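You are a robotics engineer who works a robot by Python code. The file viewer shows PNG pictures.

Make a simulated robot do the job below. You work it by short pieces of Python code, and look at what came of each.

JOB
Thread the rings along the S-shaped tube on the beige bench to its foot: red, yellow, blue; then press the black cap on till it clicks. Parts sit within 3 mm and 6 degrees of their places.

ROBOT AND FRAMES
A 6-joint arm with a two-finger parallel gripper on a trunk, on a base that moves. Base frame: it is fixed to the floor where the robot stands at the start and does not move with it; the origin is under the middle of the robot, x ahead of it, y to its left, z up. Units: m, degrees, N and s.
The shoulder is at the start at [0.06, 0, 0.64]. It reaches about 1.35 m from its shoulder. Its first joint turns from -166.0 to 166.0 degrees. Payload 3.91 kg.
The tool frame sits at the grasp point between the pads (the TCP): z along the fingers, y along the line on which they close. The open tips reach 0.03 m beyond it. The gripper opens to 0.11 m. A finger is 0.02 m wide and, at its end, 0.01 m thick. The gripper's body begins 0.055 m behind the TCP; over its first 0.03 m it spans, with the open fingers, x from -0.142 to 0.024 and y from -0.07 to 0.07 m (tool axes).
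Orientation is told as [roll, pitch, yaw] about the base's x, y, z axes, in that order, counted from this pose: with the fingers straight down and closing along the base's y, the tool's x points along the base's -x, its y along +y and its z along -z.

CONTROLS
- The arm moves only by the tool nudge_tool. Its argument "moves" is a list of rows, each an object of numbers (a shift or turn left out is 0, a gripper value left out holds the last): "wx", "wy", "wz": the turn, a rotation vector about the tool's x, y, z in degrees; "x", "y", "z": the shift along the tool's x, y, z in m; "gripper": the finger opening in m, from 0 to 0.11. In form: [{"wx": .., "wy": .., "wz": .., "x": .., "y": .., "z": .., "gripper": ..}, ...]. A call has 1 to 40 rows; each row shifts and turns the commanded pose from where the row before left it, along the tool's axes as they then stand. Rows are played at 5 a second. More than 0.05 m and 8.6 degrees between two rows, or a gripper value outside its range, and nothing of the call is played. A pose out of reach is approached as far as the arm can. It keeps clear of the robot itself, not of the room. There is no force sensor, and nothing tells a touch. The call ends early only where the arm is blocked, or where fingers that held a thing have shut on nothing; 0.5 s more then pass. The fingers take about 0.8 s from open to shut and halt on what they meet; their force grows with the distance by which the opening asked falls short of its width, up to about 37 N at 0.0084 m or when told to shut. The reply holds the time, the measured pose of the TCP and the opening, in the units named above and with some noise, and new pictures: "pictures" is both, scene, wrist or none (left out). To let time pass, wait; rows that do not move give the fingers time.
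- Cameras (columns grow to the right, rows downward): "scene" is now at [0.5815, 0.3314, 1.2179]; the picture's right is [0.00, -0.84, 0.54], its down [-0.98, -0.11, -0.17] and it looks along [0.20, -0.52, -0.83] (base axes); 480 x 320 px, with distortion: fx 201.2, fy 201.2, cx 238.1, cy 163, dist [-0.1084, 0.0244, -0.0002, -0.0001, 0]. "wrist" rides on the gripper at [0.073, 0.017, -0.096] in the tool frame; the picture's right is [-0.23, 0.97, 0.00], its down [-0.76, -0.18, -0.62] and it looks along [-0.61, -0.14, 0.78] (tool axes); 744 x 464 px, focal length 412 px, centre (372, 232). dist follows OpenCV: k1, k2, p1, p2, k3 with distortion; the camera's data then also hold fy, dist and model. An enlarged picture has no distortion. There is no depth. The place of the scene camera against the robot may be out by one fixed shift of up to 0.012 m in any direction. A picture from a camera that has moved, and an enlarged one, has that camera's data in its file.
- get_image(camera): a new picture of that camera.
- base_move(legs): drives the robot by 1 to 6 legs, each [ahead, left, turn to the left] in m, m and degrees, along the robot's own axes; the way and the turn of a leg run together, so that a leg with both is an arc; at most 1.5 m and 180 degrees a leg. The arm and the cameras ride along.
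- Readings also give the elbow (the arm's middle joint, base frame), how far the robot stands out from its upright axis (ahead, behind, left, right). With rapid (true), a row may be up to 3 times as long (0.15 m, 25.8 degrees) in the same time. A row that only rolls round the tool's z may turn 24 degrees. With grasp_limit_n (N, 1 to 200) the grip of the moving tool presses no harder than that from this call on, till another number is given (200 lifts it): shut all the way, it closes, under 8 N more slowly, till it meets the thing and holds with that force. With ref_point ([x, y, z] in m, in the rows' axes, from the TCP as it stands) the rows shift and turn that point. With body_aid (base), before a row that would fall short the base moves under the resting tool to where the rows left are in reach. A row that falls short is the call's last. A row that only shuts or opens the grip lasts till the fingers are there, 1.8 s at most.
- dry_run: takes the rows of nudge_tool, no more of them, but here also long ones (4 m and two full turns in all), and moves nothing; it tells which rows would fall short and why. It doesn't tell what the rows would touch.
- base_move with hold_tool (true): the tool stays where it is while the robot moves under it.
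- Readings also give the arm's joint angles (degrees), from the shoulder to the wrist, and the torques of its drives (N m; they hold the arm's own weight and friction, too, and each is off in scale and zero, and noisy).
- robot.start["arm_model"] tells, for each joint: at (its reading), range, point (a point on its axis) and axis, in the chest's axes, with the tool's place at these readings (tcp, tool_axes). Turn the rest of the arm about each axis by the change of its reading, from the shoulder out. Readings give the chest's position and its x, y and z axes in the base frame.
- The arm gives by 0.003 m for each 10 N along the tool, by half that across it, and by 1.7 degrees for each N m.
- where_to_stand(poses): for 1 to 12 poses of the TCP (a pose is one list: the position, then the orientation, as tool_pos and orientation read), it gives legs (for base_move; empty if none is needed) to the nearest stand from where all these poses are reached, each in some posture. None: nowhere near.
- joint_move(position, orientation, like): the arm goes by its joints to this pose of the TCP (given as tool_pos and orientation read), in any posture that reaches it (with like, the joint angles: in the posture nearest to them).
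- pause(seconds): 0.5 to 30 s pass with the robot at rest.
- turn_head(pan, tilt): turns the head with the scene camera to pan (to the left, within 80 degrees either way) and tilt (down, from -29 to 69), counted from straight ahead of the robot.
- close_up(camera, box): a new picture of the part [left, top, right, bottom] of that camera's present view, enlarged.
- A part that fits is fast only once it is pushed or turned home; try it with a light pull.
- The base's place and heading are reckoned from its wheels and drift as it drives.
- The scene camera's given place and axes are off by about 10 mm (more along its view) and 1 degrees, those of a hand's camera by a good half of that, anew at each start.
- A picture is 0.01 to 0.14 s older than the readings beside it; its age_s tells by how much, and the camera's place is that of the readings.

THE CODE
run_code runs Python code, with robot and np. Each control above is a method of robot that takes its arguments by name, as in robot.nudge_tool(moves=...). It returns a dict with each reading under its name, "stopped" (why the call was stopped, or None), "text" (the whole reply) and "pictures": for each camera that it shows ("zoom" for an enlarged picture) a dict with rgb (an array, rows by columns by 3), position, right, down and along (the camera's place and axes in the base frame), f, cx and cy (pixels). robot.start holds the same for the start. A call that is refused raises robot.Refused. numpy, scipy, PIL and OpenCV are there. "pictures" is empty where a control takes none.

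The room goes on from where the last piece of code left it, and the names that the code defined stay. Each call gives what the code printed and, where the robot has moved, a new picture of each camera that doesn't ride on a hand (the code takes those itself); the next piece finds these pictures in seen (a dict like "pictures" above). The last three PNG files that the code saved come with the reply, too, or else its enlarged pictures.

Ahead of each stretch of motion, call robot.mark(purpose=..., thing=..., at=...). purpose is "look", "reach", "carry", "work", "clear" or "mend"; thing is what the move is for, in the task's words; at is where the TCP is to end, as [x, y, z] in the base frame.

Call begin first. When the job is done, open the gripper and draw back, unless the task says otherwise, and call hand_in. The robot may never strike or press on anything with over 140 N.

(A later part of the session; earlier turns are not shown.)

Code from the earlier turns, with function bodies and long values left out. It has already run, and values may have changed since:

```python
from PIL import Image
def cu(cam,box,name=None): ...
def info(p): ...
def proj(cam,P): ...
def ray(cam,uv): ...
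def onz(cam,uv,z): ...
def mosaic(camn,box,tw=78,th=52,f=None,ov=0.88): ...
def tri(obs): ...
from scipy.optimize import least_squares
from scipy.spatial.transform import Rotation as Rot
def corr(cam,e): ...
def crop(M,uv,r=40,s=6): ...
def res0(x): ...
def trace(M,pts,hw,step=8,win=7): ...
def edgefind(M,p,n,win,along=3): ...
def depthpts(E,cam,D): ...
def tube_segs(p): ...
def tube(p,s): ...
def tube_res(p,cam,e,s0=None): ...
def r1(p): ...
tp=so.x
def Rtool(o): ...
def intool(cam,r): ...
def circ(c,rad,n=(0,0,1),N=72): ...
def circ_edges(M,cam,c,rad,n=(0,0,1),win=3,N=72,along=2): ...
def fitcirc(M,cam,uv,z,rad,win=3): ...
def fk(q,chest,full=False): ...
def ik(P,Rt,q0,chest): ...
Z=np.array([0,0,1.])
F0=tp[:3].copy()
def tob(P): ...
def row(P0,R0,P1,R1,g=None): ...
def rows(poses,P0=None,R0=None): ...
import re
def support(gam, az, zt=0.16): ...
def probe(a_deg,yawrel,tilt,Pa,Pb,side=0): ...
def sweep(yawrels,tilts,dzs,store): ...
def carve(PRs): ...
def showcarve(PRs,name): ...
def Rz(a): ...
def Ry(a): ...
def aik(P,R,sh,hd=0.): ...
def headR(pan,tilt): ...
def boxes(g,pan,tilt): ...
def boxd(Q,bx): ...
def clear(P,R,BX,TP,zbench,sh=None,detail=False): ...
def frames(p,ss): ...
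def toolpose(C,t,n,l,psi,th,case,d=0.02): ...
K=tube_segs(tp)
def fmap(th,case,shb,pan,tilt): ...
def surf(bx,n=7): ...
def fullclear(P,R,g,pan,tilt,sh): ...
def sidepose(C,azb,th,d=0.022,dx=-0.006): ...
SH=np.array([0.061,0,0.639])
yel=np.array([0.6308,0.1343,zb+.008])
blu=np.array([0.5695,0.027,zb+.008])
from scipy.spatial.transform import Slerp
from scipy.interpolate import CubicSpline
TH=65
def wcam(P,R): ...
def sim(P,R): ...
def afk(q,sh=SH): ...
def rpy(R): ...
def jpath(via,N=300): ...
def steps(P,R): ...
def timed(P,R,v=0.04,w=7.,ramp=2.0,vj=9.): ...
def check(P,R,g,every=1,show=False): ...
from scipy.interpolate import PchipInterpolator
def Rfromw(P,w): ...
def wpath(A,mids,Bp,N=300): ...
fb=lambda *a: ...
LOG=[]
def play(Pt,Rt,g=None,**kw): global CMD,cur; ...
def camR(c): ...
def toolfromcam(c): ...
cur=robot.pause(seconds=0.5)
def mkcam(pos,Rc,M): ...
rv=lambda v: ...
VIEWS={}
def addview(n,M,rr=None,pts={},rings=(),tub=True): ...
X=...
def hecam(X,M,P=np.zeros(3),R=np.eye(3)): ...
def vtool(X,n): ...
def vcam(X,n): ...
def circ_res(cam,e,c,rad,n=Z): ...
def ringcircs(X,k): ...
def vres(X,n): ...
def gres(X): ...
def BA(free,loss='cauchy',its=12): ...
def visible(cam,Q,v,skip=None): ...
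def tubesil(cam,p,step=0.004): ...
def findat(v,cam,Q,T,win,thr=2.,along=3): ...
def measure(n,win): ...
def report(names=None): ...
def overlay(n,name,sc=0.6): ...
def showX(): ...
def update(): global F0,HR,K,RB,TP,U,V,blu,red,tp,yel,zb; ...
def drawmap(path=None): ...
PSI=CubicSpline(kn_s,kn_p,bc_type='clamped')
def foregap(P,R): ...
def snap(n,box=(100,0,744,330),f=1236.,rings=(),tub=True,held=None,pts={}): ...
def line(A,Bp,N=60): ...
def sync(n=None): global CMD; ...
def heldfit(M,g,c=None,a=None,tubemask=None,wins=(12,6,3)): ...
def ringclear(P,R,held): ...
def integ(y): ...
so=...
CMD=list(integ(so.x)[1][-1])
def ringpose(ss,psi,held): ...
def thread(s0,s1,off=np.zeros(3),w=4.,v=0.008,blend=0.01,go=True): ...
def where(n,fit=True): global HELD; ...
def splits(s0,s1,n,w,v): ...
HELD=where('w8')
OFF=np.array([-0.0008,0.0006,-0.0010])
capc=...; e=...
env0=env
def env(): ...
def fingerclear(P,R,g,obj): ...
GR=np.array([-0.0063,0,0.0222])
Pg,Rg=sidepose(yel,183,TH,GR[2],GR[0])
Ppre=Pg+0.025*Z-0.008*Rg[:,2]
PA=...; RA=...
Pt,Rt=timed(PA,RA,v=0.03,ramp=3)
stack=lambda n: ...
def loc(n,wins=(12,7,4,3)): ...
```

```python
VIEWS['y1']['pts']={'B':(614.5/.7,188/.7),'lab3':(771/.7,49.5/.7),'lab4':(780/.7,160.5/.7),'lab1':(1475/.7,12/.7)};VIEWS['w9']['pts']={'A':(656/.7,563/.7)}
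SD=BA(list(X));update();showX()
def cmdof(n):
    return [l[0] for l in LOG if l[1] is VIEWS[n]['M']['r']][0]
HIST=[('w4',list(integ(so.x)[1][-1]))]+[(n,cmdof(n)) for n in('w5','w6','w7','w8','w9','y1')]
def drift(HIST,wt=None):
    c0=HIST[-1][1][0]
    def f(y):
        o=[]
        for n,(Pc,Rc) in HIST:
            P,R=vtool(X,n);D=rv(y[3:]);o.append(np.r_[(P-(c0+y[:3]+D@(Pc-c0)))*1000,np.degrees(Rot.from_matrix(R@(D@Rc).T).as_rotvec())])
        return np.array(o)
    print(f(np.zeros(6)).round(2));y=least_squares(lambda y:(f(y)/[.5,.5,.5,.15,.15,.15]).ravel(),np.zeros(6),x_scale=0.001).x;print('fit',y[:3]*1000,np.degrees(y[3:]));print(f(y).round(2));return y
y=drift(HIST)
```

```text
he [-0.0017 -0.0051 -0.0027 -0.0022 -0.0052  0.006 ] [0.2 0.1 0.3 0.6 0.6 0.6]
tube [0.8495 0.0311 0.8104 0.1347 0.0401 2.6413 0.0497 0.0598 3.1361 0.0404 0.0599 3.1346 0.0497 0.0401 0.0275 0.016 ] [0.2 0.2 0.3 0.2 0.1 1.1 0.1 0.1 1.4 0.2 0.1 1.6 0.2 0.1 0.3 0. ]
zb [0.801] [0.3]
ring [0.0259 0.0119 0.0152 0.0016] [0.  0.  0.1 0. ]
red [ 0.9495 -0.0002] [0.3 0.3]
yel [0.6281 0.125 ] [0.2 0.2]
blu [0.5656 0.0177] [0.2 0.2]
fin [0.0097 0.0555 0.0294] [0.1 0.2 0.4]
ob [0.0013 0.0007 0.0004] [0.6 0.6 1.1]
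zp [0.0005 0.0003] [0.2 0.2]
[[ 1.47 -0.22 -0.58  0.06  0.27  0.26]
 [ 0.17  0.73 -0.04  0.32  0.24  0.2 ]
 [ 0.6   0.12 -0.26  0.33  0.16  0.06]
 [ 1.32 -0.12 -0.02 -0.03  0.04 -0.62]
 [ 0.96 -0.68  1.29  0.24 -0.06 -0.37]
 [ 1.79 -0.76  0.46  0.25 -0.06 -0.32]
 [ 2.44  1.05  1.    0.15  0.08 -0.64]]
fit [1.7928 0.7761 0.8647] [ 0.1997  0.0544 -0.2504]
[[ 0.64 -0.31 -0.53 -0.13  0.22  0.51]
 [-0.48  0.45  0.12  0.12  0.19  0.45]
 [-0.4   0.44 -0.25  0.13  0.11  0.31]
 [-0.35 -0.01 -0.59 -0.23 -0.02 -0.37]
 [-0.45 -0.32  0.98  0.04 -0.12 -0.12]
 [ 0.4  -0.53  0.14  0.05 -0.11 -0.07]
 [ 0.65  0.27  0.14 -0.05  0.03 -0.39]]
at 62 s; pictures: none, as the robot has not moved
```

```python
P,R=vtool(X,'y1');CMD=[0.5*(CMD[0]+y[:3])+0.5*P,rv(y[3:])@CMD[1]]
def pick(C,az,name):
    Pg,Rg=sidepose(C,az,TH,GR[2],GR[0])
    Pt,Rt=timed(*line(CMD,(Pg,Rg)),v=0.01,ramp=2);Pt=np.r_[Pt,[Pg,Pg]];Rt=np.r_[Rt,[Rg,Rg]]
    robot.mark(purpose='reach',thing=name,at=Pg.tolist())
    play(Pt,Rt,[None]*(len(Pt)-1)+[0.0])
    M=snap('g',tub=False);Image.fromarray(M['rgb'][::2,::2]).save('v.png');VIEWS.pop('g');X.pop('vg')
    return heldfit(M,0.05)
HELD=pick(yel,183,'yellow ring')
Ptip,Rtip=[a[0] for a in ringpose([K[-1]+0.022],[PSI(K[-1]+0.022)],HELD)]
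print(aik(*CMD,SH)[0],aik(Ptip,Rtip,SH)[0],tob(CMD[0]),tob(Ptip))
```

```text
7 rows; t 64.4 stopped None err mm [-0.5  1.  -0.3] deg [-0.11  0.05 -0.11] grip 0.0505 q [-29.1, -5.0, 0.0, 135.9, -91.8, 48.0, -56.4] tq [-0.7, -16.88, 0.69, -13.28, -0.8, 0.62, 0.08] base [0.001, 0.0012, -0.0]
{"joints allow a turn about the tool's z of": [220.0, -110.0]}
held [-5.81 -0.05 22.4 ] theta 64.8 side 0.0 n 97 res 0.08
[-29.0287  -4.7718 135.8069 -91.9429  47.7357 -56.2849] [ 32.1023  -1.1042 106.1328  62.1227  95.3984  70.6003] [[-0.2568 -0.0247  0.0132]] [[-0.1366 -0.2572  0.2391]]
at 64 s; pictures: scene, v.png
```

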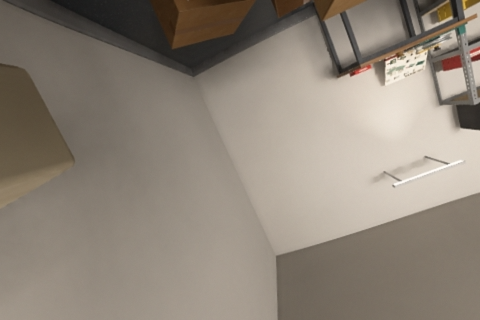

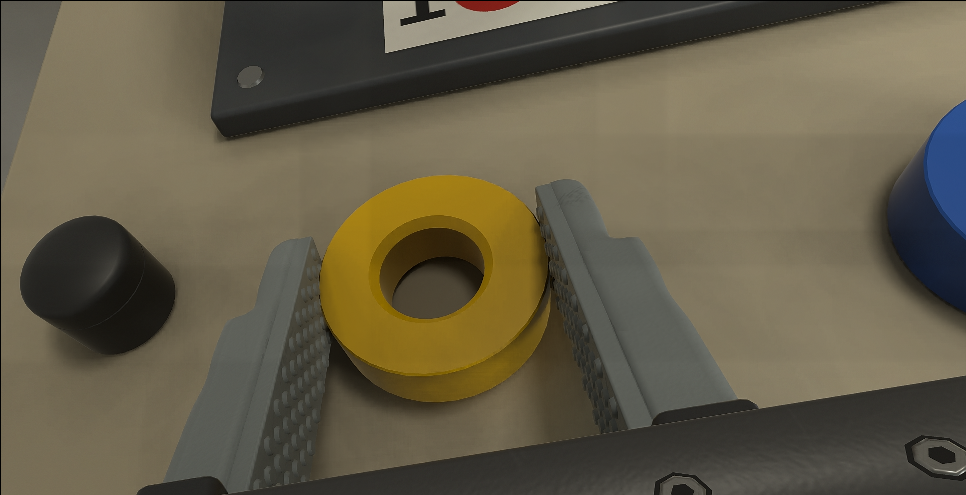

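```python
snap('y2',box=(90,0,560,280),f=2060.,tub=False);Image.fromarray(np.clip(VIEWS['y2']['M']['rgb'][600:1300,50:800]*2.2,0,255).astype(np.uint8)).save('v.png')
PA,RA=wpath(CMD,[(CMD[0]+0.04*Z,CMD[1]),(fb(-0.25,-0.05,0.15),None),(fb(-0.21,-0.135,0.25),None),(fb(-0.16,-0.225,0.278),None)],(Ptip,Rtip))
Pt,Rt=timed(PA,RA,v=0.03,ramp=3,vj=8);check(Pt,Rt,0.052,2,True);print(ringclear(Pt,Rt,HELD).round(3))
print(robot.dry_run(moves=rows(list(zip(Pt,Rt)),*CMD))['text'],steps(PA,RA)[1].sum())
```

```text
0 [-0.257 -0.025  0.018] [-29.  -5. 136. -91.  48. -57.] [(0.0251, 'head-bench'), (0.0282, 'body-bench')]
2 [-0.257 -0.025  0.057] [-29.  -8. 133. -87.  48. -63.] [(0.0406, 'head-bench'), (0.0564, 'neck-bench')]
4 [-0.255 -0.034  0.108] [-28. -11. 129. -77.  49. -62.] [(0.0772, 'f1'), (0.0773, 'f2')]
6 [-0.251 -0.046  0.142] [-27. -12. 125. -69.  51. -58.] [(0.0619, 'f2'), (0.0708, 'f1')]
8 [-0.246 -0.059  0.168] [-25. -13. 122. -61.  53. -54.] [(0.0607, 'f2'), (0.0733, 'f1')]
10 [-0.241 -0.073  0.188] [-23. -14. 119. -53.  55. -49.] [(0.0652, 'f2'), (0.079, 'f1')]
12 [-0.234 -0.086  0.205] [-20. -14. 116. -46.  57. -44.] [(0.0717, 'f2'), (0.0827, 'f1')]
14 [-0.228 -0.099  0.22 ] [-17. -14. 113. -39.  59. -39.] [(0.0808, 'f2'), (0.0866, 'f1')]
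16 [-0.221 -0.113  0.232] [-14. -13. 110. -32.  61. -33.] [(0.0906, 'f2'), (0.0914, 'f1')]
18 [-0.214 -0.126  0.243] [-11. -13. 108. -25.  64. -27.] [(0.0951, 'f2'), (0.0969, 'f1')]
20 [-0.208 -0.14   0.253] [ -7. -13. 106. -18.  66. -21.] [(0.0787, 'f2'), (0.1035, 'f1')]
22 [-0.201 -0.153  0.263] [ -3. -12. 104. -11.  68. -15.] [(0.0656, 'f2'), (0.1104, 'f1')]
24 [-0.194 -0.167  0.27 ] [  1. -12. 102.  -5.  71.  -8.] [(0.0562, 'f2'), (0.1102, 'f1')]
26 [-0.187 -0.179  0.276] [  5. -11. 100.   2.  73.  -1.] [(0.0505, 'f2'), (0.1046, 'f1')]
28 [-0.18  -0.192  0.28 ] [  8. -10.  99.   8.  76.   6.] [(0.045, 'f2'), (0.0976, 'f1')]
30 [-0.174 -0.203  0.282] [12. -9. 99. 15. 78. 13.] [(0.0397, 'f2'), (0.0897, 'f1')]
32 [-0.167 -0.213  0.282] [16. -8. 98. 22. 80. 21.] [(0.0364, 'f2'), (0.0817, 'f1')]
34 [-0.162 -0.223  0.279] [19. -7. 98. 28. 83. 28.] [(0.0346, 'f2'), (0.0731, 'f1')]
36 [-0.156 -0.231  0.274] [22. -6. 99. 35. 85. 36.] [(0.0332, 'f2'), (0.0636, 'f1')]
38 [-0.151 -0.238  0.267] [ 25.  -5. 100.  41.  88.  44.] [(0.0303, 'f2'), (0.0535, 'f1')]
40 [-0.146 -0.244  0.259] [ 28.  -4. 102.  48.  90.  52.] [(0.0279, 'f2'), (0.0432, 'f1')]
42 [-0.142 -0.25   0.25 ] [ 30.  -3. 104.  54.  92.  60.] [(0.0261, 'f2'), (0.0336, 'f1')]
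44 [-0.138 -0.255  0.242] [ 32.  -2. 105.  60.  95.  68.] [(0.0246, 'f2'), (0.0262, 'f1')]
46 [-0.137 -0.257  0.239] [ 32.  -1. 106.  62.  95.  71.] [(0.024, 'f2'), (0.0241, 'f1')]
q [-29. -14.  98. -91.  48. -63.] [ 32.  -1. 136.  62.  95.  71.] clear [((0.024, 46), 'f2'), ((0.0241, 46), 'f1'), ((0.0251, 0), 'head-bench'), ((0.0282, 0), 'body-bench'), ((0.0286, 0), 'palm-bench'), ((0.0396, 0), 'neck-bench')]
[0.133 0.12  0.1   0.08  0.066 0.056 0.052 0.05  0.048 0.048 0.05  0.052 0.056 0.06  0.064 0.068 0.073 0.077 0.081 0.086 0.088 0.082 0.077 0.073 0.069 0.065
 0.06  0.056 0.053 0.049 0.046 0.043 0.041 0.038 0.036 0.034 0.032 0.031 0.029 0.028 0.027 0.026 0.025 0.024 0.024 0.023 0.023]
Traceback (most recent call last):
  File "code53", line 5, in <module>
    print(robot.dry_run(moves=rows(list(zip(Pt,Rt)),*CMD))['text'],steps(PA,RA)[1].sum())
          ~~~~~~~~~~~~~^^^^^^^^^^^^^^^^^^^^^^^^^^^^^^^^^^^
Refused: the rows must be a list of 1 to 40 entries
at 64 s; pictures: v.png
```

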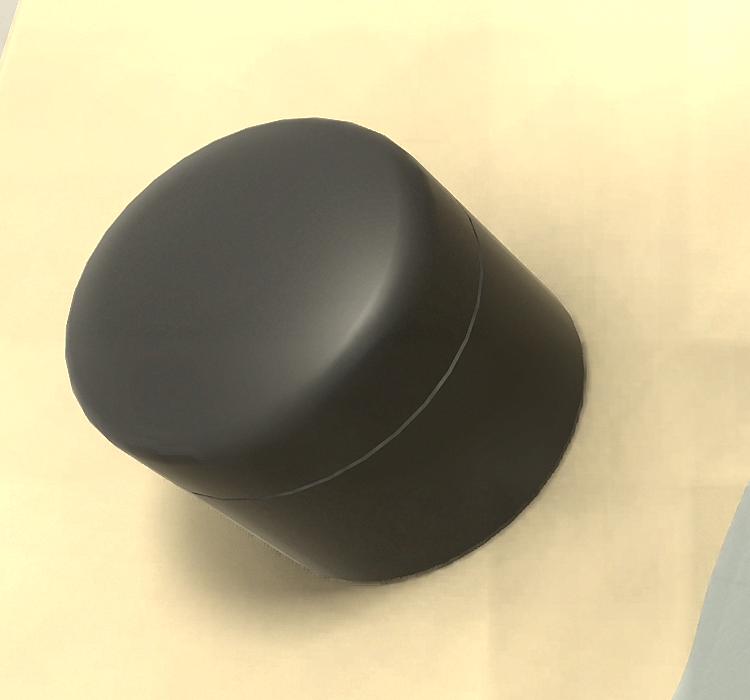

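```python
def cpath(A,mids,Bp,prog,dip=0.,N=400):
    pts=np.array([A[0]]+mids+[Bp[0]]);u=np.r_[0,np.cumsum(np.linalg.norm(np.diff(pts,axis=0),axis=1))];u/=u[-1];uu=np.linspace(0,1,N)
    P=CubicSpline(u,pts,bc_type='natural')(uu);f=np.clip(PchipInterpolator(u,[0]+prog+[1])(uu),0,1)
    R=Slerp([0,1],Rot.from_matrix([A[1],Bp[1]]))(f).as_matrix()
    return P,R@Ry(-np.radians(dip)*np.sin(np.pi*f))
for dip in(15,22,30):
    PA,RA=cpath(CMD,[CMD[0]+0.04*Z,fb(-0.25,-0.045,0.15),fb(-0.205,-0.13,0.245),fb(-0.16,-0.22,0.262)],(Ptip,Rtip),[0,0.12,0.5,0.86],dip)
    Pt,Rt=timed(PA,RA,v=0.03,ramp=3,vj=8);print(dip,len(Pt),steps(PA,RA)[1].sum(),ringclear(Pt,Rt,HELD).min());check(Pt,Rt,0.052,2,dip==22)
```

```text
15 79 102.56975671177865 0.021195424903572038
q [ -29.  -20.  106.  -91.   25. -180.] [ 32.  -1. 136.  62.  95. 180.] clear [((0.024, 78), 'f2'), ((0.0241, 78), 'f1'), ((0.0252, 0), 'head-bench'), ((0.028, 0), 'body-bench'), ((0.0291, 0), 'palm-bench'), ((0.0397, 0), 'neck-bench')]
22 79 108.40867395947129 0.021289462497256672
0 [-0.257 -0.025  0.018] [-29.  -5. 136. -91.  48. -57.] [(0.0252, 'head-bench'), (0.028, 'body-bench')]
2 [-0.257 -0.025  0.058] [-29.  -8. 133. -87.  48. -64.] [(0.0408, 'head-bench'), (0.0562, 'neck-bench')]
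4 [-0.255 -0.032  0.108] [-27. -12. 130. -78.  42. -79.] [(0.0685, 'f1'), (0.0801, 'head-bench')]
6 [-0.252 -0.041  0.139] [-23. -15. 127. -67.  36. -95.] [(0.0563, 'f1'), (0.0794, 'f2')]
8 [-0.248 -0.05   0.161] [ -20.  -17.  125.  -55.   32. -111.] [(0.0533, 'f1'), (0.0769, 'f2')]
10 [-0.243 -0.059  0.176] [ -17.  -17.  124.  -42.   30. -126.] [(0.0547, 'f1'), (0.0775, 'f2')]
12 [-0.239 -0.067  0.189] [ -14.  -18.  122.  -29.   30. -142.] [(0.0575, 'f1'), (0.0792, 'f2')]
14 [-0.234 -0.075  0.199] [ -11.  -18.  121.  -17.   31. -158.] [(0.0612, 'f1'), (0.0819, 'f2')]
16 [-0.229 -0.085  0.21 ] [  -8.  -18.  119.   -5.   33. -174.] [(0.0656, 'f1'), (0.0852, 'f2')]
18 [-0.226 -0.089  0.214] [  -6.  -18.  118.   -0.   34. -180.] [(0.0675, 'f1'), (0.0866, 'f2')]
20 [-0.226 -0.089  0.214] [  -6.  -18.  118.   -0.   34. -180.] [(0.0675, 'f1'), (0.0866, 'f2')]
22 [-0.226 -0.089  0.214] [  -6.  -18.  118.   -0.   34. -180.] [(0.0675, 'f1'), (0.0866, 'f2')]
24 [-0.226 -0.089  0.214] [  -6.  -18.  118.   -0.   34. -180.] [(0.0676, 'f1'), (0.0866, 'f2')]
26 [-0.226 -0.089  0.215] [  -6.  -18.  118.   -0.   34. -180.] [(0.0676, 'f1'), (0.0866, 'f2')]
28 [-0.226 -0.089  0.215] [  -6.  -18.  118.   -0.   34. -180.] [(0.0676, 'f1'), (0.0866, 'f2')]
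30 [-0.226 -0.089  0.215] [  -6.  -18.  118.   -0.   34. -180.] [(0.0676, 'f1'), (0.0866, 'f2')]
32 [-0.226 -0.089  0.215] [  -6.  -18.  118.   -0.   34. -180.] [(0.0676, 'f1'), (0.0866, 'f2')]
34 [-0.226 -0.089  0.215] [ -6. -18. 118.  -0.  34. 180.] [(0.0676, 'f1'), (0.0866, 'f2')]
36 [-0.226 -0.089  0.215] [ -6. -18. 118.   0.  34. 180.] [(0.0676, 'f1'), (0.0867, 'f2')]
38 [-0.226 -0.089  0.215] [ -6. -18. 118.   0.  34. 180.] [(0.0677, 'f1'), (0.0867, 'f2')]
40 [-0.226 -0.09   0.215] [ -6. -18. 118.   0.  34. 180.] [(0.0677, 'f1'), (0.0867, 'f2')]
42 [-0.226 -0.09   0.215] [ -6. -18. 118.   0.  34. 180.] [(0.0677, 'f1'), (0.0867, 'f2')]
44 [-0.226 -0.09   0.215] [ -6. -18. 118.   0.  34. 180.] [(0.0677, 'f1'), (0.0867, 'f2')]
46 [-0.226 -0.09   0.215] [ -6. -18. 118.   0.  34. 180.] [(0.0677, 'f1'), (0.0867, 'f2')]
48 [-0.226 -0.09   0.215] [ -6. -18. 118.   0.  34. 180.] [(0.0677, 'f1'), (0.0867, 'f2')]
50 [-0.226 -0.09   0.215] [ -6. -18. 118.   0.  34. 180.] [(0.0678, 'f1'), (0.0867, 'f2')]
52 [-0.226 -0.09   0.215] [ -6. -18. 118.   0.  34. 180.] [(0.0678, 'f1'), (0.0867, 'f2')]
54 [-0.226 -0.09   0.215] [ -6. -18. 118.   0.  34. 180.] [(0.0678, 'f1'), (0.0868, 'f2')]
56 [-0.226 -0.09   0.215] [ -6. -18. 118.   0.  34. 180.] [(0.0678, 'f1'), (0.0868, 'f2')]
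58 [-0.226 -0.09   0.215] [ -6. -18. 118.   0.  34. 179.] [(0.0678, 'f1'), (0.0868, 'f2')]
60 [-0.226 -0.09   0.215] [ -6. -18. 118.   0.  34. 179.] [(0.0678, 'f1'), (0.0868, 'f2')]
62 [-0.226 -0.09   0.215] [ -6. -18. 118.   0.  34. 179.] [(0.0679, 'f1'), (0.0868, 'f2')]
64 [-0.219 -0.102  0.226] [ -2. -18. 116.  11.  38. 165.] [(0.0741, 'f1'), (0.0912, 'f2')]
66 [-0.211 -0.119  0.238] [  2. -17. 114.  21.  44. 149.] [(0.0826, 'palm'), (0.0834, 'f1')]
68 [-0.2  -0.14  0.25] [  8. -16. 112.  30.  51. 133.] [(0.0756, 'palm'), (0.0804, 'f1')]
70 [-0.189 -0.163  0.26 ] [ 14. -15. 111.  39.  58. 117.] [(0.0677, 'f1'), (0.0755, 'palm')]
72 [-0.177 -0.189  0.265] [ 20. -13. 109.  48.  67. 101.] [(0.058, 'f1'), (0.0782, 'palm')]
74 [-0.161 -0.218  0.263] [ 26.  -9. 108.  56.  79.  86.] [(0.0454, 'f1'), (0.0642, 'f2')]
76 [-0.144 -0.247  0.247] [ 31.  -3. 107.  61.  91.  74.] [(0.0283, 'f1'), (0.0343, 'f2')]
78 [-0.137 -0.257  0.239] [ 32.  -1. 106.  62.  95.  71.] [(0.024, 'f2'), (0.0241, 'f1')]
q [ -29.  -18.  106.  -91.   30. -180.] [ 32.  -1. 136.  62.  95. 180.] clear [((0.024, 78), 'f2'), ((0.0241, 78), 'f1'), ((0.0252, 0), 'head-bench'), ((0.028, 0), 'body-bench'), ((0.0291, 0), 'palm-bench'), ((0.0397, 0), 'neck-bench')]
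30 79 116.98063179210713 0.021439119182704587
q [ -29.  -17.  106.  -91.   34. -180.] [ 32.  -1. 136.  62.  95. 180.] clear [((0.024, 78), 'f2'), ((0.0241, 78), 'f1'), ((0.0252, 0), 'head-bench'), ((0.028, 0), 'body-bench'), ((0.0291, 0), 'palm-bench'), ((0.0397, 0), 'neck-bench')]
at 64 s; pictures: none, as the robot has not moved
```

```python
PA,RA=wpath(CMD,[(CMD[0]+0.04*Z,CMD[1]),(fb(-0.25,-0.05,0.15),None),(fb(-0.21,-0.135,0.25),None),(fb(-0.16,-0.225,0.272),None)],(Ptip,Rtip))
Pt,Rt=timed(PA,RA,v=0.035,w=8.3,ramp=3,vj=10);check(Pt,Rt,0.052);print(len(Pt),ringclear(Pt,Rt,HELD).min())
d=robot.dry_run(moves=rows(list(zip(Pt,Rt)),*CMD))['text'];print(d);assert d.startswith('every')
robot.mark(purpose='carry',thing='yellow ring',at=Ptip.tolist())
play(Pt,Rt)
snap('y3',box=(0,0,744,330),held=HELD);H=where('y3');overlay('y3','v.png',0.7);
```

```text
q [-29. -14.  99. -91.  48. -63.] [ 32.  -1. 135.  62.  95.  71.] clear [((0.024, 39), 'f2'), ((0.0241, 39), 'f1'), ((0.0255, 0), 'head-bench'), ((0.0291, 0), 'body-bench'), ((0.0294, 0), 'palm-bench'), ((0.0399, 0), 'neck-bench')]
40 0.02305750203977223
every row is in reach
40 rows; t 73.6 stopped None err mm [-1.   1.3 -1.4] deg [-0.35  0.03  0.  ] grip 0.0505 q [32.1, -1.6, 0.0, 106.4, 61.9, 95.3, 70.6] tq [-1.15, -23.73, 0.29, -16.57, 1.07, 0.33, 0.09] base [0.001, 0.0012, -0.0]
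{"joints allow a turn about the tool's z of": [100.0, -240.0]}
y3 [ 0.2 -0.9  0.9 -0.1 -1.1  0.5] tube:187/0.17
held [-5.81 -0.06 22.55] theta 64.7 side 0.1 n 97 res 0.12
s 0.7632 ring-tube mm [-0.8  0.5 21.3] tilt 0.2 seen-cmd [-0.8  0.4 -0.5]
at 74 s; pictures: scene, v.png
```

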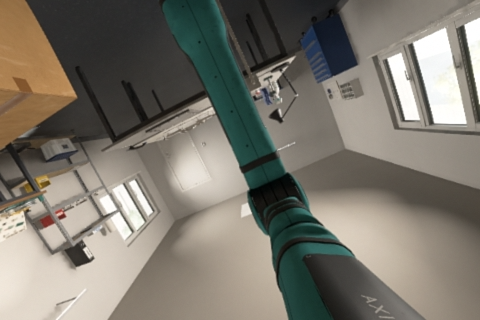

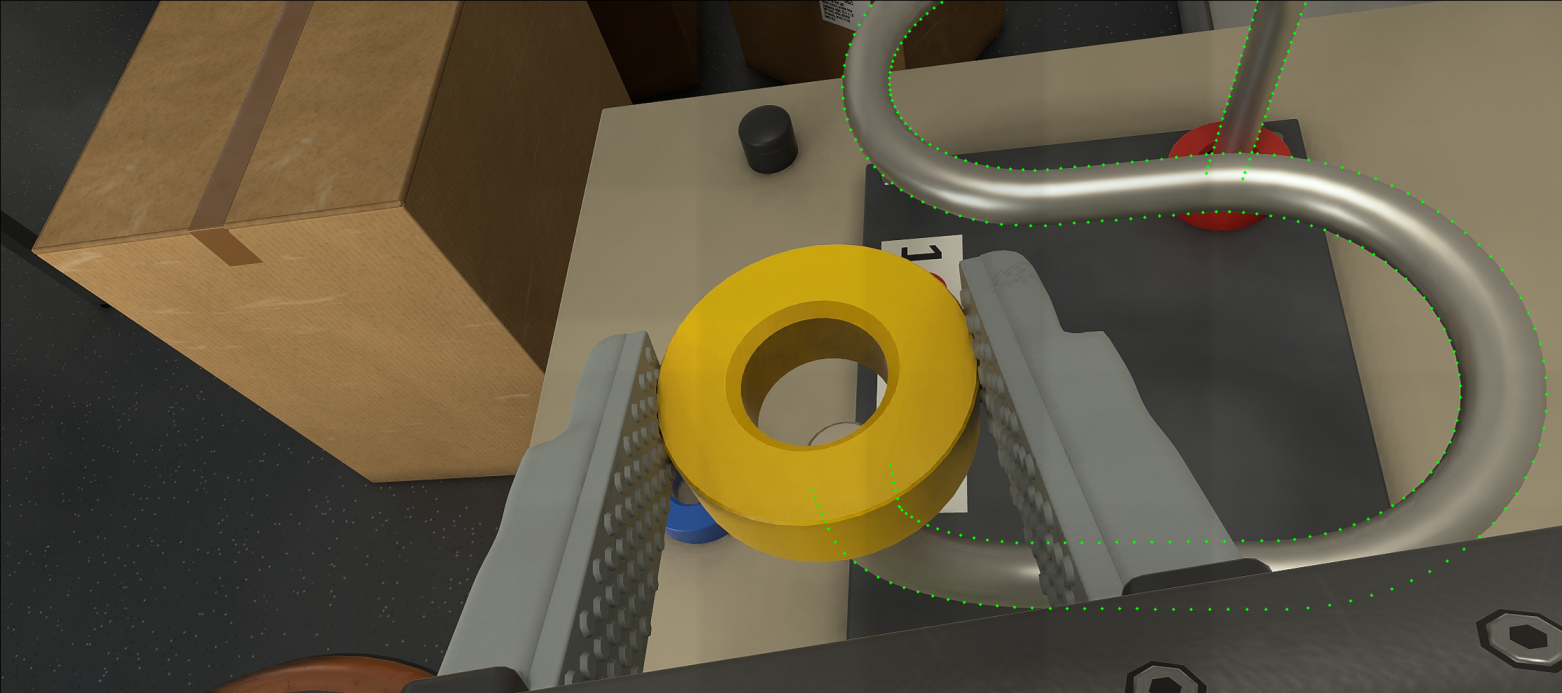

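```python
HELD=H
def nudgecmd(n,kp=0.5,kr=0.3):
    global CMD
    P,R=vtool(X,n);CMD=[CMD[0]+kp*(P-CMD[0]),rv(kr*Rot.from_matrix(R@CMD[1].T).as_rotvec())@CMD[1]]
def runthread(S_,tag,last,i0=0,i1=None):
    global HELD
    ims=[]
    for i in range(i0,i1 or len(S_)-1):
        nudgecmd(last);thread(S_[i],S_[i+1],w=5.5,v=0.0095);last=f'{tag}{i}'
        snap(last,box=(0,0,744,330),held=HELD);H=where(last);ims.append(overlay(last,None,0.35))
        P,R=vtool(X,last)
        bad=cur['stopped'] or np.linalg.norm(H[0]-HELD[0])>0.001 or np.linalg.norm(H[1]-HELD[1])>0.04 or np.linalg.norm(P-CMD[0])>0.0028
        if bad: print('CHECK');break
        HELD=H
    Image.fromarray(np.vstack(ims)).save('v.png')
S_=splits(K[-1]+0.022,0.05,4,5.5,0.0095);print(S_)
robot.mark(purpose='carry',thing='yellow ring along the tube',at=ringpose([0.0245],[PSI(0.0245)],HELD)[0][0].tolist())
runthread(S_,'yt','y3',0,2)
```

```text
cost 130.7201614615416
[0.7852 0.5952 0.4046 0.232  0.05  ]
start shift [-0.4  0.3 -0.4] rows 36
36 rows; t 81.1 stopped None err mm [-1.6 -0.4 -0.1] deg [ 0.28 -0.14 -0.68] grip 0.0501 q [28.1, 3.4, 0.0, 104.8, 49.7, 70.1, -33.3] tq [-0.73, -28.47, 1.22, -16.12, 0.82, 0.01, -0.09] base [0.001, 0.0012, -0.0]
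{"joints allow a turn about the tool's z of": [200.0, -140.0]}
yt0 [-0.7  0.   0.5 -0.  -0.3  2.8] tube:109/0.16
held [-5.76 -0.06 22.59] theta 64.8 side 0.1 n 57 res 0.15
s 0.5972 ring-tube mm [-0.2 -0.5  0.4] tilt 1.3 seen-cmd [-2.3 -0.4  0.4]
start shift [-1.2 -0.1  0.1] rows 36
Traceback (most recent call last):
  File "code56", line 19, in <module>
    runthread(S_,'yt','y3',0,2)
    ~~~~~~~~~^^^^^^^^^^^^^^^^^^
  File "code56", line 10, in runthread
    nudgecmd(last);thread(S_[i],S_[i+1],w=5.5,v=0.0095);last=f'{tag}{i}'
                   ~~~~~~^^^^^^^^^^^^^^^^^^^^^^^^^^^^^^
  File "code42", line 11, in thread
    d=robot.dry_run(moves=rows(list(zip(Pt,Rt)),*CMD))['text'];assert d.startswith('every'),d
                                                                      ~~~~~~~~~~~~^^^^^^^^^
AssertionError: would fall short: row 32 (row 32: the arm would meet the robot's body; short by 0.008 m and 1.0 degrees; another posture of the arm reaches the last pose; with body_aid the robot looks for a place from which the rows are in reach)
at 81 s; pictures: scene, 1049_zoom.png, 1050_zoom.png, 1051_zoom.png
```

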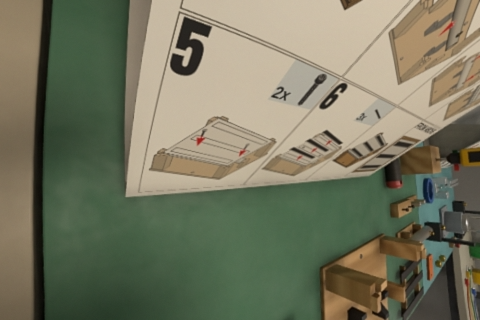

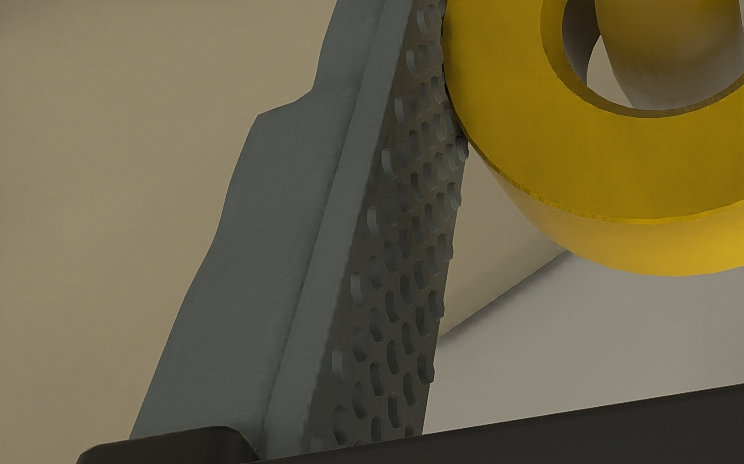

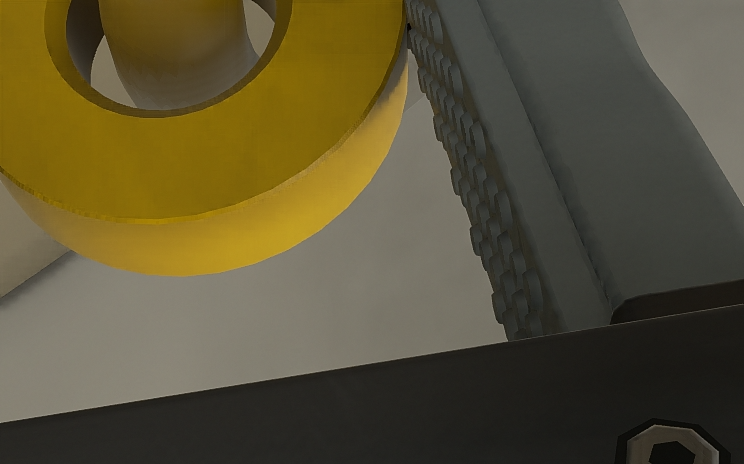

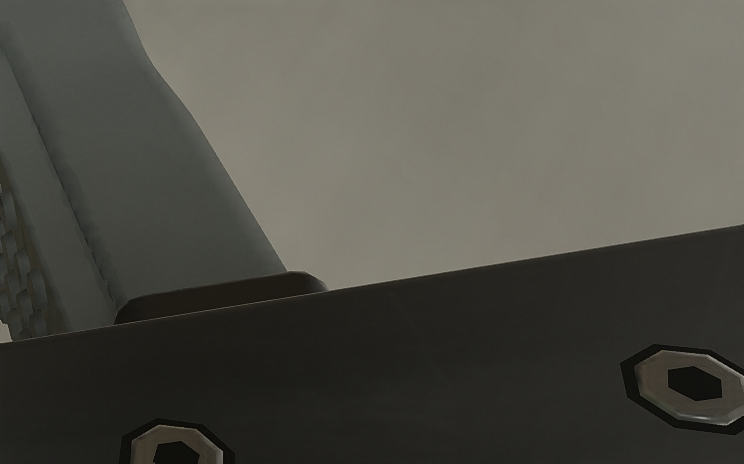

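```python
def ringpose(ss,psi,held,slack=None):
    c,a=held;C,t,n,l=frames(tp,ss);P,R=toolpose(C,t,n,l,np.asarray(psi,float),np.degrees(np.arctan2(a[0],-a[2])),-1,0.)
    R=R@Ry(np.radians(SLK(np.atleast_1d(ss))));return P-R@c,R
SLK=lambda s_:6*np.cos(np.clip((s_-0.425)/0.13,-1,1)*np.pi/2)**2
print(aik(*ringpose([0.43],[PSI(0.43)],HELD),SH)[0])
for st in(0.52,0.49,0.47,0.45,0.435,0.42,0.40,0.38,0.36,0.33,0.2,0.17,0.14,0.12,0.1,0.05):
    sd=np.linspace(S_[1],st,30)[1:];P,R=ringpose(sd,PSI(sd),HELD);q=aik(P[-1],R[-1],SH)[0];qq=np.tile(q,(10,1));qq[:,4]+=np.arange(1,11);P2,R2=afk(qq)
    d=robot.dry_run(moves=rows(list(zip(np.r_[P,P2],np.r_[R,R2])),*CMD))['text'];m=re.search(r'\(row (\d+): ([^;]*)',d);print(st,q.round(0),(int(m.group(1))-29,m.group(2)) if m else d)
```

```text
[[   5.5314   16.9651   81.6888    4.1071  100.5108 -155.8071]]
0.52 [ 18.  14.  86.  24.  85. -90.] every row is in reach
0.49 [  14.   17.   82.   19.   93. -113.] every row is in reach
0.47 [  11.   18.   80.   14.   97. -128.] every row is in reach
0.45 [   8.   18.   80.    9.  100. -144.] every row is in reach
0.435 [   6.   17.   81.    4.  101. -156.] (6, "the arm would meet the robot's body")
0.42 [   5.   16.   83.    4.  100. -155.] (7, "the arm would meet the robot's body")
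0.4 [   4.   15.   85.    2.  101. -154.] (7, "the arm would meet the robot's body")
0.38 [   4.   14.   87.    6.  102. -139.] every row is in reach
0.36 [   5.   13.   89.   12.  102. -120.] every row is in reach
0.33 [  6.  10.  93.  23.  98. -92.] every row is in reach
0.2 [-20.  16.  91. -49.  91.  45.] every row is in reach
0.17 [-20.  21.  89. -61. 100.  38.] every row is in reach
0.14 [-18.  26.  83. -64. 107.   7.] (9, 'joint 5 at its end (1 is at the shoulder)')
0.12 [-17.  29.  80. -62. 108. -23.] (8, 'joint 5 at its end (1 is at the shoulder)')
0.1 [-15.  30.  78. -56. 109. -52.] (8, 'joint 5 at its end (1 is at the shoulder)')
0.05 [-15.  32.  80. -54. 106. -56.] every row is in reach
at 81 s; pictures: scene
```

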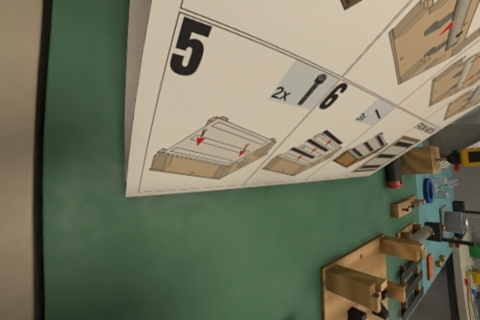

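```python
print(cur['head pan, tilt'])
sd_=np.linspace(S_[1],0.0245,300);check(*ringpose(sd_,PSI(sd_),HELD),0.052,2)
def runthread(S_,tag,last,i0=0,i1=None,first=True):
    global HELD
    ims=[]
    for i in range(i0,i1 or len(S_)-1):
        if first or i>i0: nudgecmd(last,0.4,0.2)
        thread(S_[i],S_[i+1],w=5.5,v=0.0095);last=f'{tag}{i}'
        snap(last,box=(0,0,744,330),held=HELD);H=where(last);ims.append(overlay(last,None,0.35))
        P,R=vtool(X,last)
        bad=cur['stopped'] or np.linalg.norm(H[0]-HELD[0])>0.001 or np.linalg.norm(H[1]-HELD[1])>0.04 or np.linalg.norm(P-CMD[0])>0.0028
        if bad: print('CHECK');break
        HELD=H
    Image.fromarray(np.vstack(ims)).save('v.png')
runthread(S_,'yt','yt0',1,4,False)
```

```text
[-79.9, 15.1]
q [ -20.   -3.   77.  -66.   50. -156.] [ 28.  32. 107.  49. 110.  46.] clear [((0.0074, 262), 'f1'), ((0.0129, 148), 'f2'), ((0.0155, 154), 'cam'), ((0.0236, 146), 'palm'), ((0.0247, 298), 'head-bench'), ((0.0259, 298), 'neck-bench')]
start shift [-1.2 -0.1  0.1] rows 36
36 rows; t 89.0 stopped None err mm [-0.3  1.4  0.5] deg [ 0.1  -0.07 -0.02] grip 0.0501 q [4.2, 14.5, 0.0, 84.7, 2.9, 100.7, -154.0] tq [-0.63, -39.38, 0.85, -15.65, 0.12, 0.59, -0.02] base [0.001, 0.0012, -0.0]
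{"joints allow a turn about the tool's z of": [320.0, -10.0]}
yt1 [ 0.5 -0.8 -0.2  0.7 -1.1 -0.3] tube:98/0.19
held [-5.68 -0.04 22.52] theta 64.9 side 0.0 n 57 res 0.16
s 0.4048 ring-tube mm [0.2 0.7 0.4] tilt 5.5 seen-cmd [0.2 0.6 0.3]
start shift [0.2 0.2 0.2] rows 36
36 rows; t 97.1 stopped None err mm [ 0.4 -0.2 -1.7] deg [-0.38 -0.2  -0.06] grip 0.0501 q [-16.6, 2.8, 0.0, 102.4, -35.5, 62.4, 29.6] tq [0.27, -27.82, 0.12, -16.71, -1.0, -0.29, 0.04] base [0.001, 0.0012, -0.0]
{"joints allow a turn about the tool's z of": [140.0, -200.0]}
yt2 [-0.8  0.4  1.   0.5 -1.5 -0.7] tube:120/0.22
held [-5.56 -0.04 22.64] theta 64.7 side 0.1 n 57 res 0.14
s 0.2327 ring-tube mm [ 0.2 -0.  -0.7] tilt 0.9 seen-cmd [-0.4  0.2 -0.6]
start shift [-0.2  0.  -0.4] rows 36
36 rows; t 104.9 stopped None err mm [ 0.6 -0.3  0.1] deg [-0.36  0.14 -0.28] grip 0.0501 q [-15.0, 31.0, 0.0, 80.6, -54.0, 106.1, -55.9] tq [-0.73, -55.38, 0.67, -14.85, -1.02, 0.75, 0.22] base [0.001, 0.0012, -0.0]
{"joints allow a turn about the tool's z of": [210.0, -90.0]}
yt3 [-0.3 -0.2 -0.2 -0.7  1.1 -0.3] tube:32/0.44
held [-5.49 -0.03 22.57] theta 64.8 side -0.0 n 56 res 0.1
s 0.0499 ring-tube mm [ 0.2 -0.5  0.2] tilt 0.4 seen-cmd [ 0.3 -0.5 -0.1]
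at 105 s; pictures: scene, v.png
```

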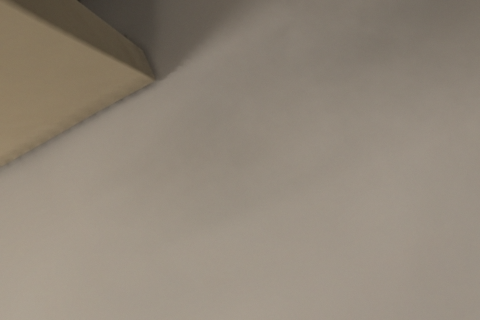

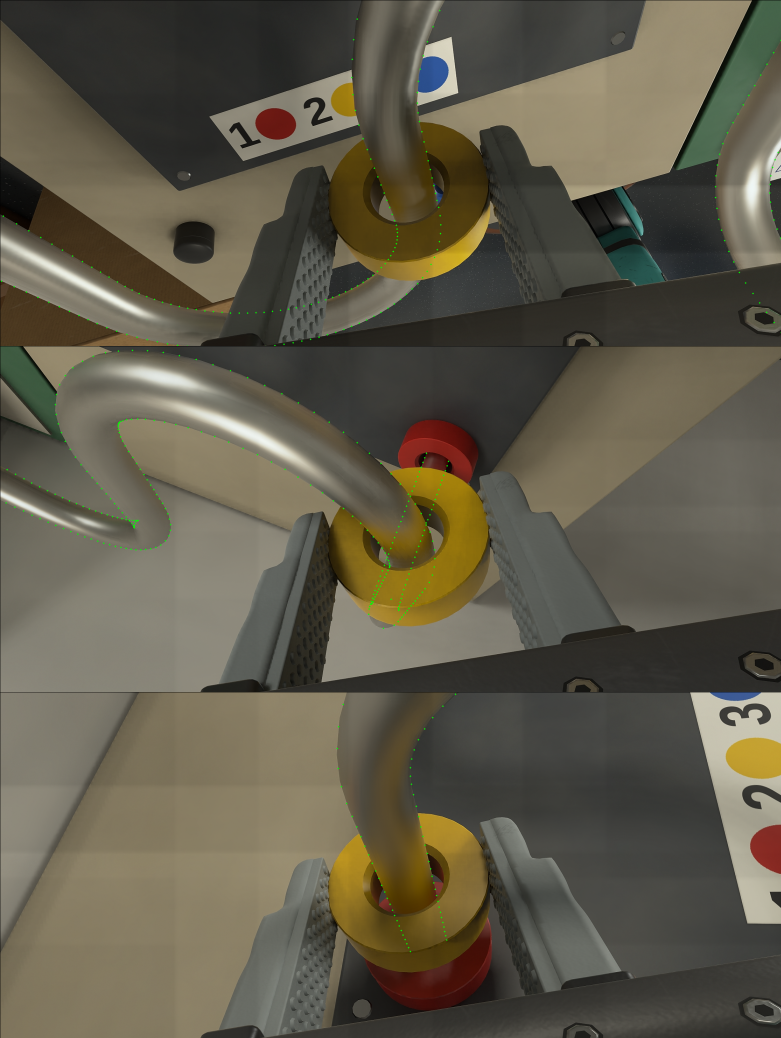

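```python
def setdown(s0,s1,last,name,tag):
    nudgecmd(last,1.0,0.5)
    Pt,Rt=thread(s0,s1,v=0.008,blend=0.015,go=False)
    robot.mark(purpose='carry',thing=name,at=Pt[-1].tolist())
    play(np.r_[Pt,Pt[-1:],Pt[-1:]],np.r_[Rt,Rt[-1:],Rt[-1:]],[None]*(len(Pt)+1)+[0.07])
    snap(tag,box=(0,0,744,330),held=HELD);where(tag);overlay(tag,'v.png',0.6)
setdown(0.05,0.0242,'yt3','yellow ring onto the red ring','y9')
Pg,Rg=sidepose(blu,177,TH,GR[2],GR[0]);print(fullclear(Pg,Rg,0.072,-80,15,SH)[0],fullclear(Pg,Rg,0.072,-80,15,SH)[1][:6])
Ppre=Pg+0.025*Z-0.006*Rg[:,2]
PA,RA=wpath(CMD,[(CMD[0]-0.04*CMD[1][:,2]+0.006*Z,CMD[1]),(fb(-0.06,0.085,0.095),None),(fb(-0.17,0.07,0.125),None),(fb(-0.25,-0.015,0.125),None),(fb(-0.27,-0.11,0.09),None)],(Ppre,Rg))
Pt,Rt=timed(PA,RA,v=0.032,ramp=3);check(Pt,Rt,0.07,1,True)
print(fingerclear(Pt,Rt,0.07,stack(2)).round(3)[:6],fingerclear(Pt,Rt,0.07,circ(blu+0.008*Z,0.026)).round(3)[-6:])
print(robot.dry_run(moves=rows(list(zip(np.r_[Pt,[Pg]],np.r_[Rt,[Rg]])),*CMD))['text'])
```

```text
start shift [ 0.3 -0.5  0. ] rows 7
9 rows; t 106.9 stopped None err mm [ 0.6 -0.4 -0.9] deg [-0.02  0.01  0.3 ] grip 0.0701 q [-15.1, 31.6, 0.0, 82.4, -53.5, 104.1, -54.1] tq [-0.72, -55.4, 0.95, -14.05, -1.09, 0.55, 0.06] base [0.001, 0.0012, -0.0]
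{"joints allow a turn about the tool's z of": [210.0, -100.0]}
y9 [-0.9 -0.4  0.1 -0.1 -0.7 -0.1] tube:30/0.11
held [-5.37 -0.1  22.46] theta 64.7 side -0.1 n 50 res 0.13
s 0.0234 ring-tube mm [-0.1 -0.8  0.1] tilt 0.1 seen-cmd [-0.3 -0.8 -0.8]
[-20.5626 -13.5102 143.5681 -92.7002  45.8237 -57.5202] [(0.0197, 'head-bench'), (0.0242, 'palm-bench'), (0.0244, 'body-bench'), (0.0405, 'neck-bench'), (0.0817, 'fore-bench'), (0.099, 'brk-bench')]
0 [-0.005  0.022  0.041] [-15.  33.  81. -53. 105. -54.] [(0.0265, 'f1'), (0.0274, 'f2')]
1 [-0.006  0.035  0.049] [-16.  33.  79. -53. 107. -55.] [(0.0259, 'f1'), (0.0286, 'f2')]
2 [-0.013  0.055  0.063] [-17.  33.  77. -53. 108. -56.] [(0.0346, 'f2'), (0.0354, 'f1')]
3 [-0.032  0.073  0.079] [-19.  32.  77. -53. 108. -57.] [(0.0451, 'f2'), (0.0579, 'f1')]
4 [-0.056  0.084  0.093] [-21.  30.  79. -54. 107. -57.] [(0.0521, 'f1'), (0.0585, 'f2')]
5 [-0.084  0.089  0.105] [-23.  28.  82. -54. 106. -58.] [(0.0488, 'f1'), (0.0721, 'f2')]
6 [-0.113  0.088  0.114] [-25.  25.  85. -55. 105. -59.] [(0.0499, 'f1'), (0.0706, 'f2')]
7 [-0.142  0.082  0.12 ] [-27.  22.  90. -57. 103. -59.] [(0.0528, 'f1'), (0.0657, 'f2')]
8 [-0.17   0.07   0.125] [-29.  18.  95. -58. 101. -60.] [(0.058, 'f1'), (0.0609, 'f2')]
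9 [-0.195  0.054  0.128] [-30.  15. 100. -60.  98. -60.] [(0.0581, 'f2'), (0.0645, 'f1')]
10 [-0.218  0.033  0.129] [-32.  11. 105. -63.  95. -61.] [(0.0571, 'f2'), (0.0628, 'head-bench')]
11 [-0.237  0.009  0.128] [-33.   6. 111. -65.  91. -61.] [(0.0574, 'f2'), (0.0576, 'head-bench')]
12 [-0.251 -0.017  0.125] [-33.   2. 117. -68.  86. -62.] [(0.0554, 'head-bench'), (0.0582, 'f2')]
13 [-0.261 -0.046  0.12 ] [-33.  -2. 122. -71.  81. -62.] [(0.0544, 'head-bench'), (0.0605, 'f2')]
14 [-0.267 -0.074  0.111] [-31.  -6. 127. -74.  75. -63.] [(0.0507, 'head-bench'), (0.0662, 'f2')]
15 [-0.27  -0.101  0.097] [-30. -10. 132. -78.  67. -63.] [(0.0428, 'head-bench'), (0.0681, 'neck-bench')]
16 [-0.269 -0.123  0.076] [-27. -13. 137. -82.  59. -63.] [(0.0344, 'head-bench'), (0.0642, 'neck-bench')]
17 [-0.267 -0.137  0.056] [-24. -15. 140. -86.  52. -63.] [(0.0347, 'head-bench'), (0.0609, 'neck-bench')]
18 [-0.266 -0.144  0.045] [-22. -16. 141. -88.  48. -63.] [(0.035, 'head-bench'), (0.0551, 'body-bench')]
19 [-0.266 -0.147  0.041] [-21. -16. 142. -88.  46. -63.] [(0.0347, 'head-bench'), (0.0517, 'palm-bench')]
q [-33. -16.  77. -88.  46. -63.] [-15.  33. 142. -53. 108. -54.] clear [((0.0259, 1), 'f1'), ((0.0274, 0), 'f2'), ((0.0289, 0), 'head-bench'), ((0.03, 0), 'neck-bench'), ((0.041, 0), 'fore'), ((0.0493, 0), 'palm-plate')]
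[0.009 0.009 0.024 0.044 0.063 0.083] [0.085 0.07  0.049 0.029 0.018 0.016]
every row is in reach
at 107 s; pictures: scene, v.png
```

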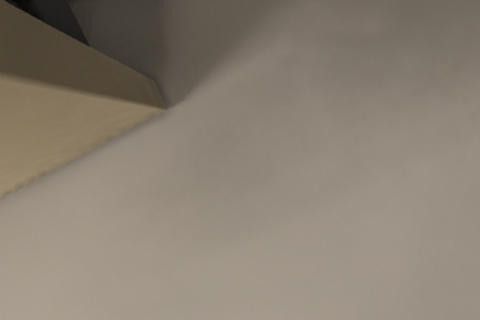

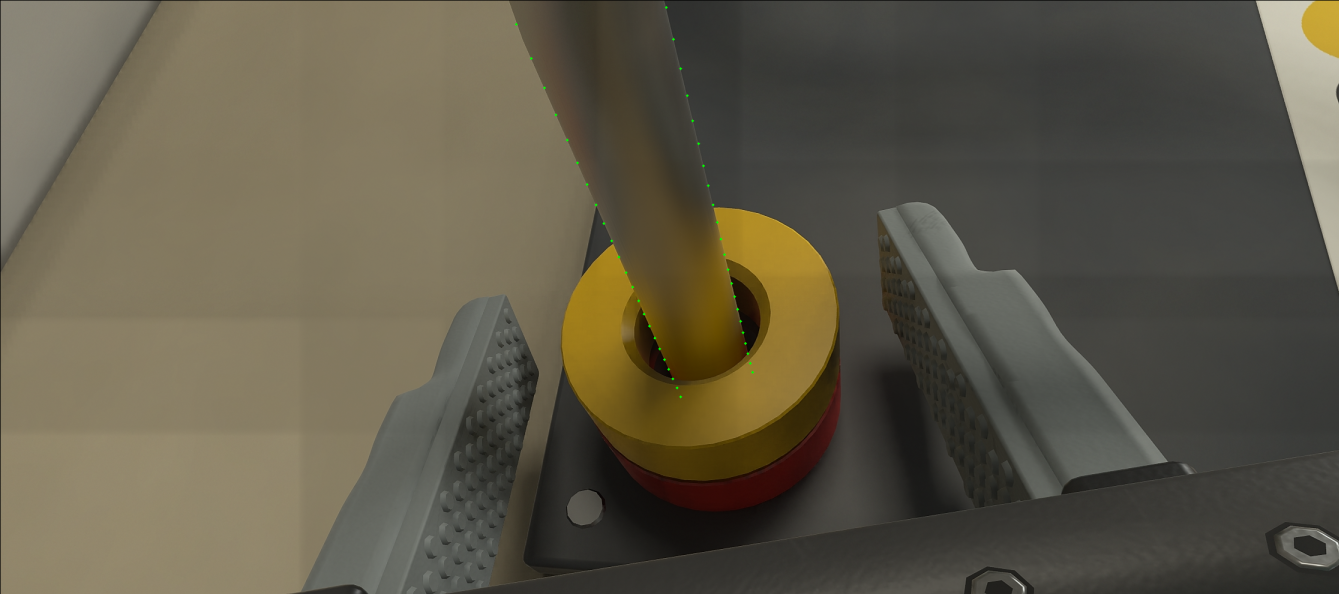

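```python
robot.mark(purpose='reach',thing='blue ring',at=Pg.tolist())
play(Pt,Rt)
snap('b1',box=(0,0,744,330),rings=['blu'],tub=False)
P,R=loc('b1');overlay('b1','v.png',0.7);
```

```text
20 rows; t 111.4 stopped None err mm [-0.3 -1.9 -0.3] deg [-0.    0.    0.37] grip 0.0701 q [-21.0, -16.2, 0.0, 142.2, -88.6, 46.0, -63.2] tq [0.14, -5.73, 0.93, -14.06, -0.72, 0.37, 0.08] base [0.001, 0.0012, -0.0]
{"joints allow a turn about the tool's z of": [230.0, -110.0]}
b1 [ 0.  -0.1  0.3 -0.3  0.1 -0. ] bluto:48/0.16 bluti:32/0.07 blubo:7/0.08 blubi:11/0.18
seen-cmd [-0.3 -2.  -0. ] [0.06 0.04 0.39]
at 111 s; pictures: scene, v.png
```

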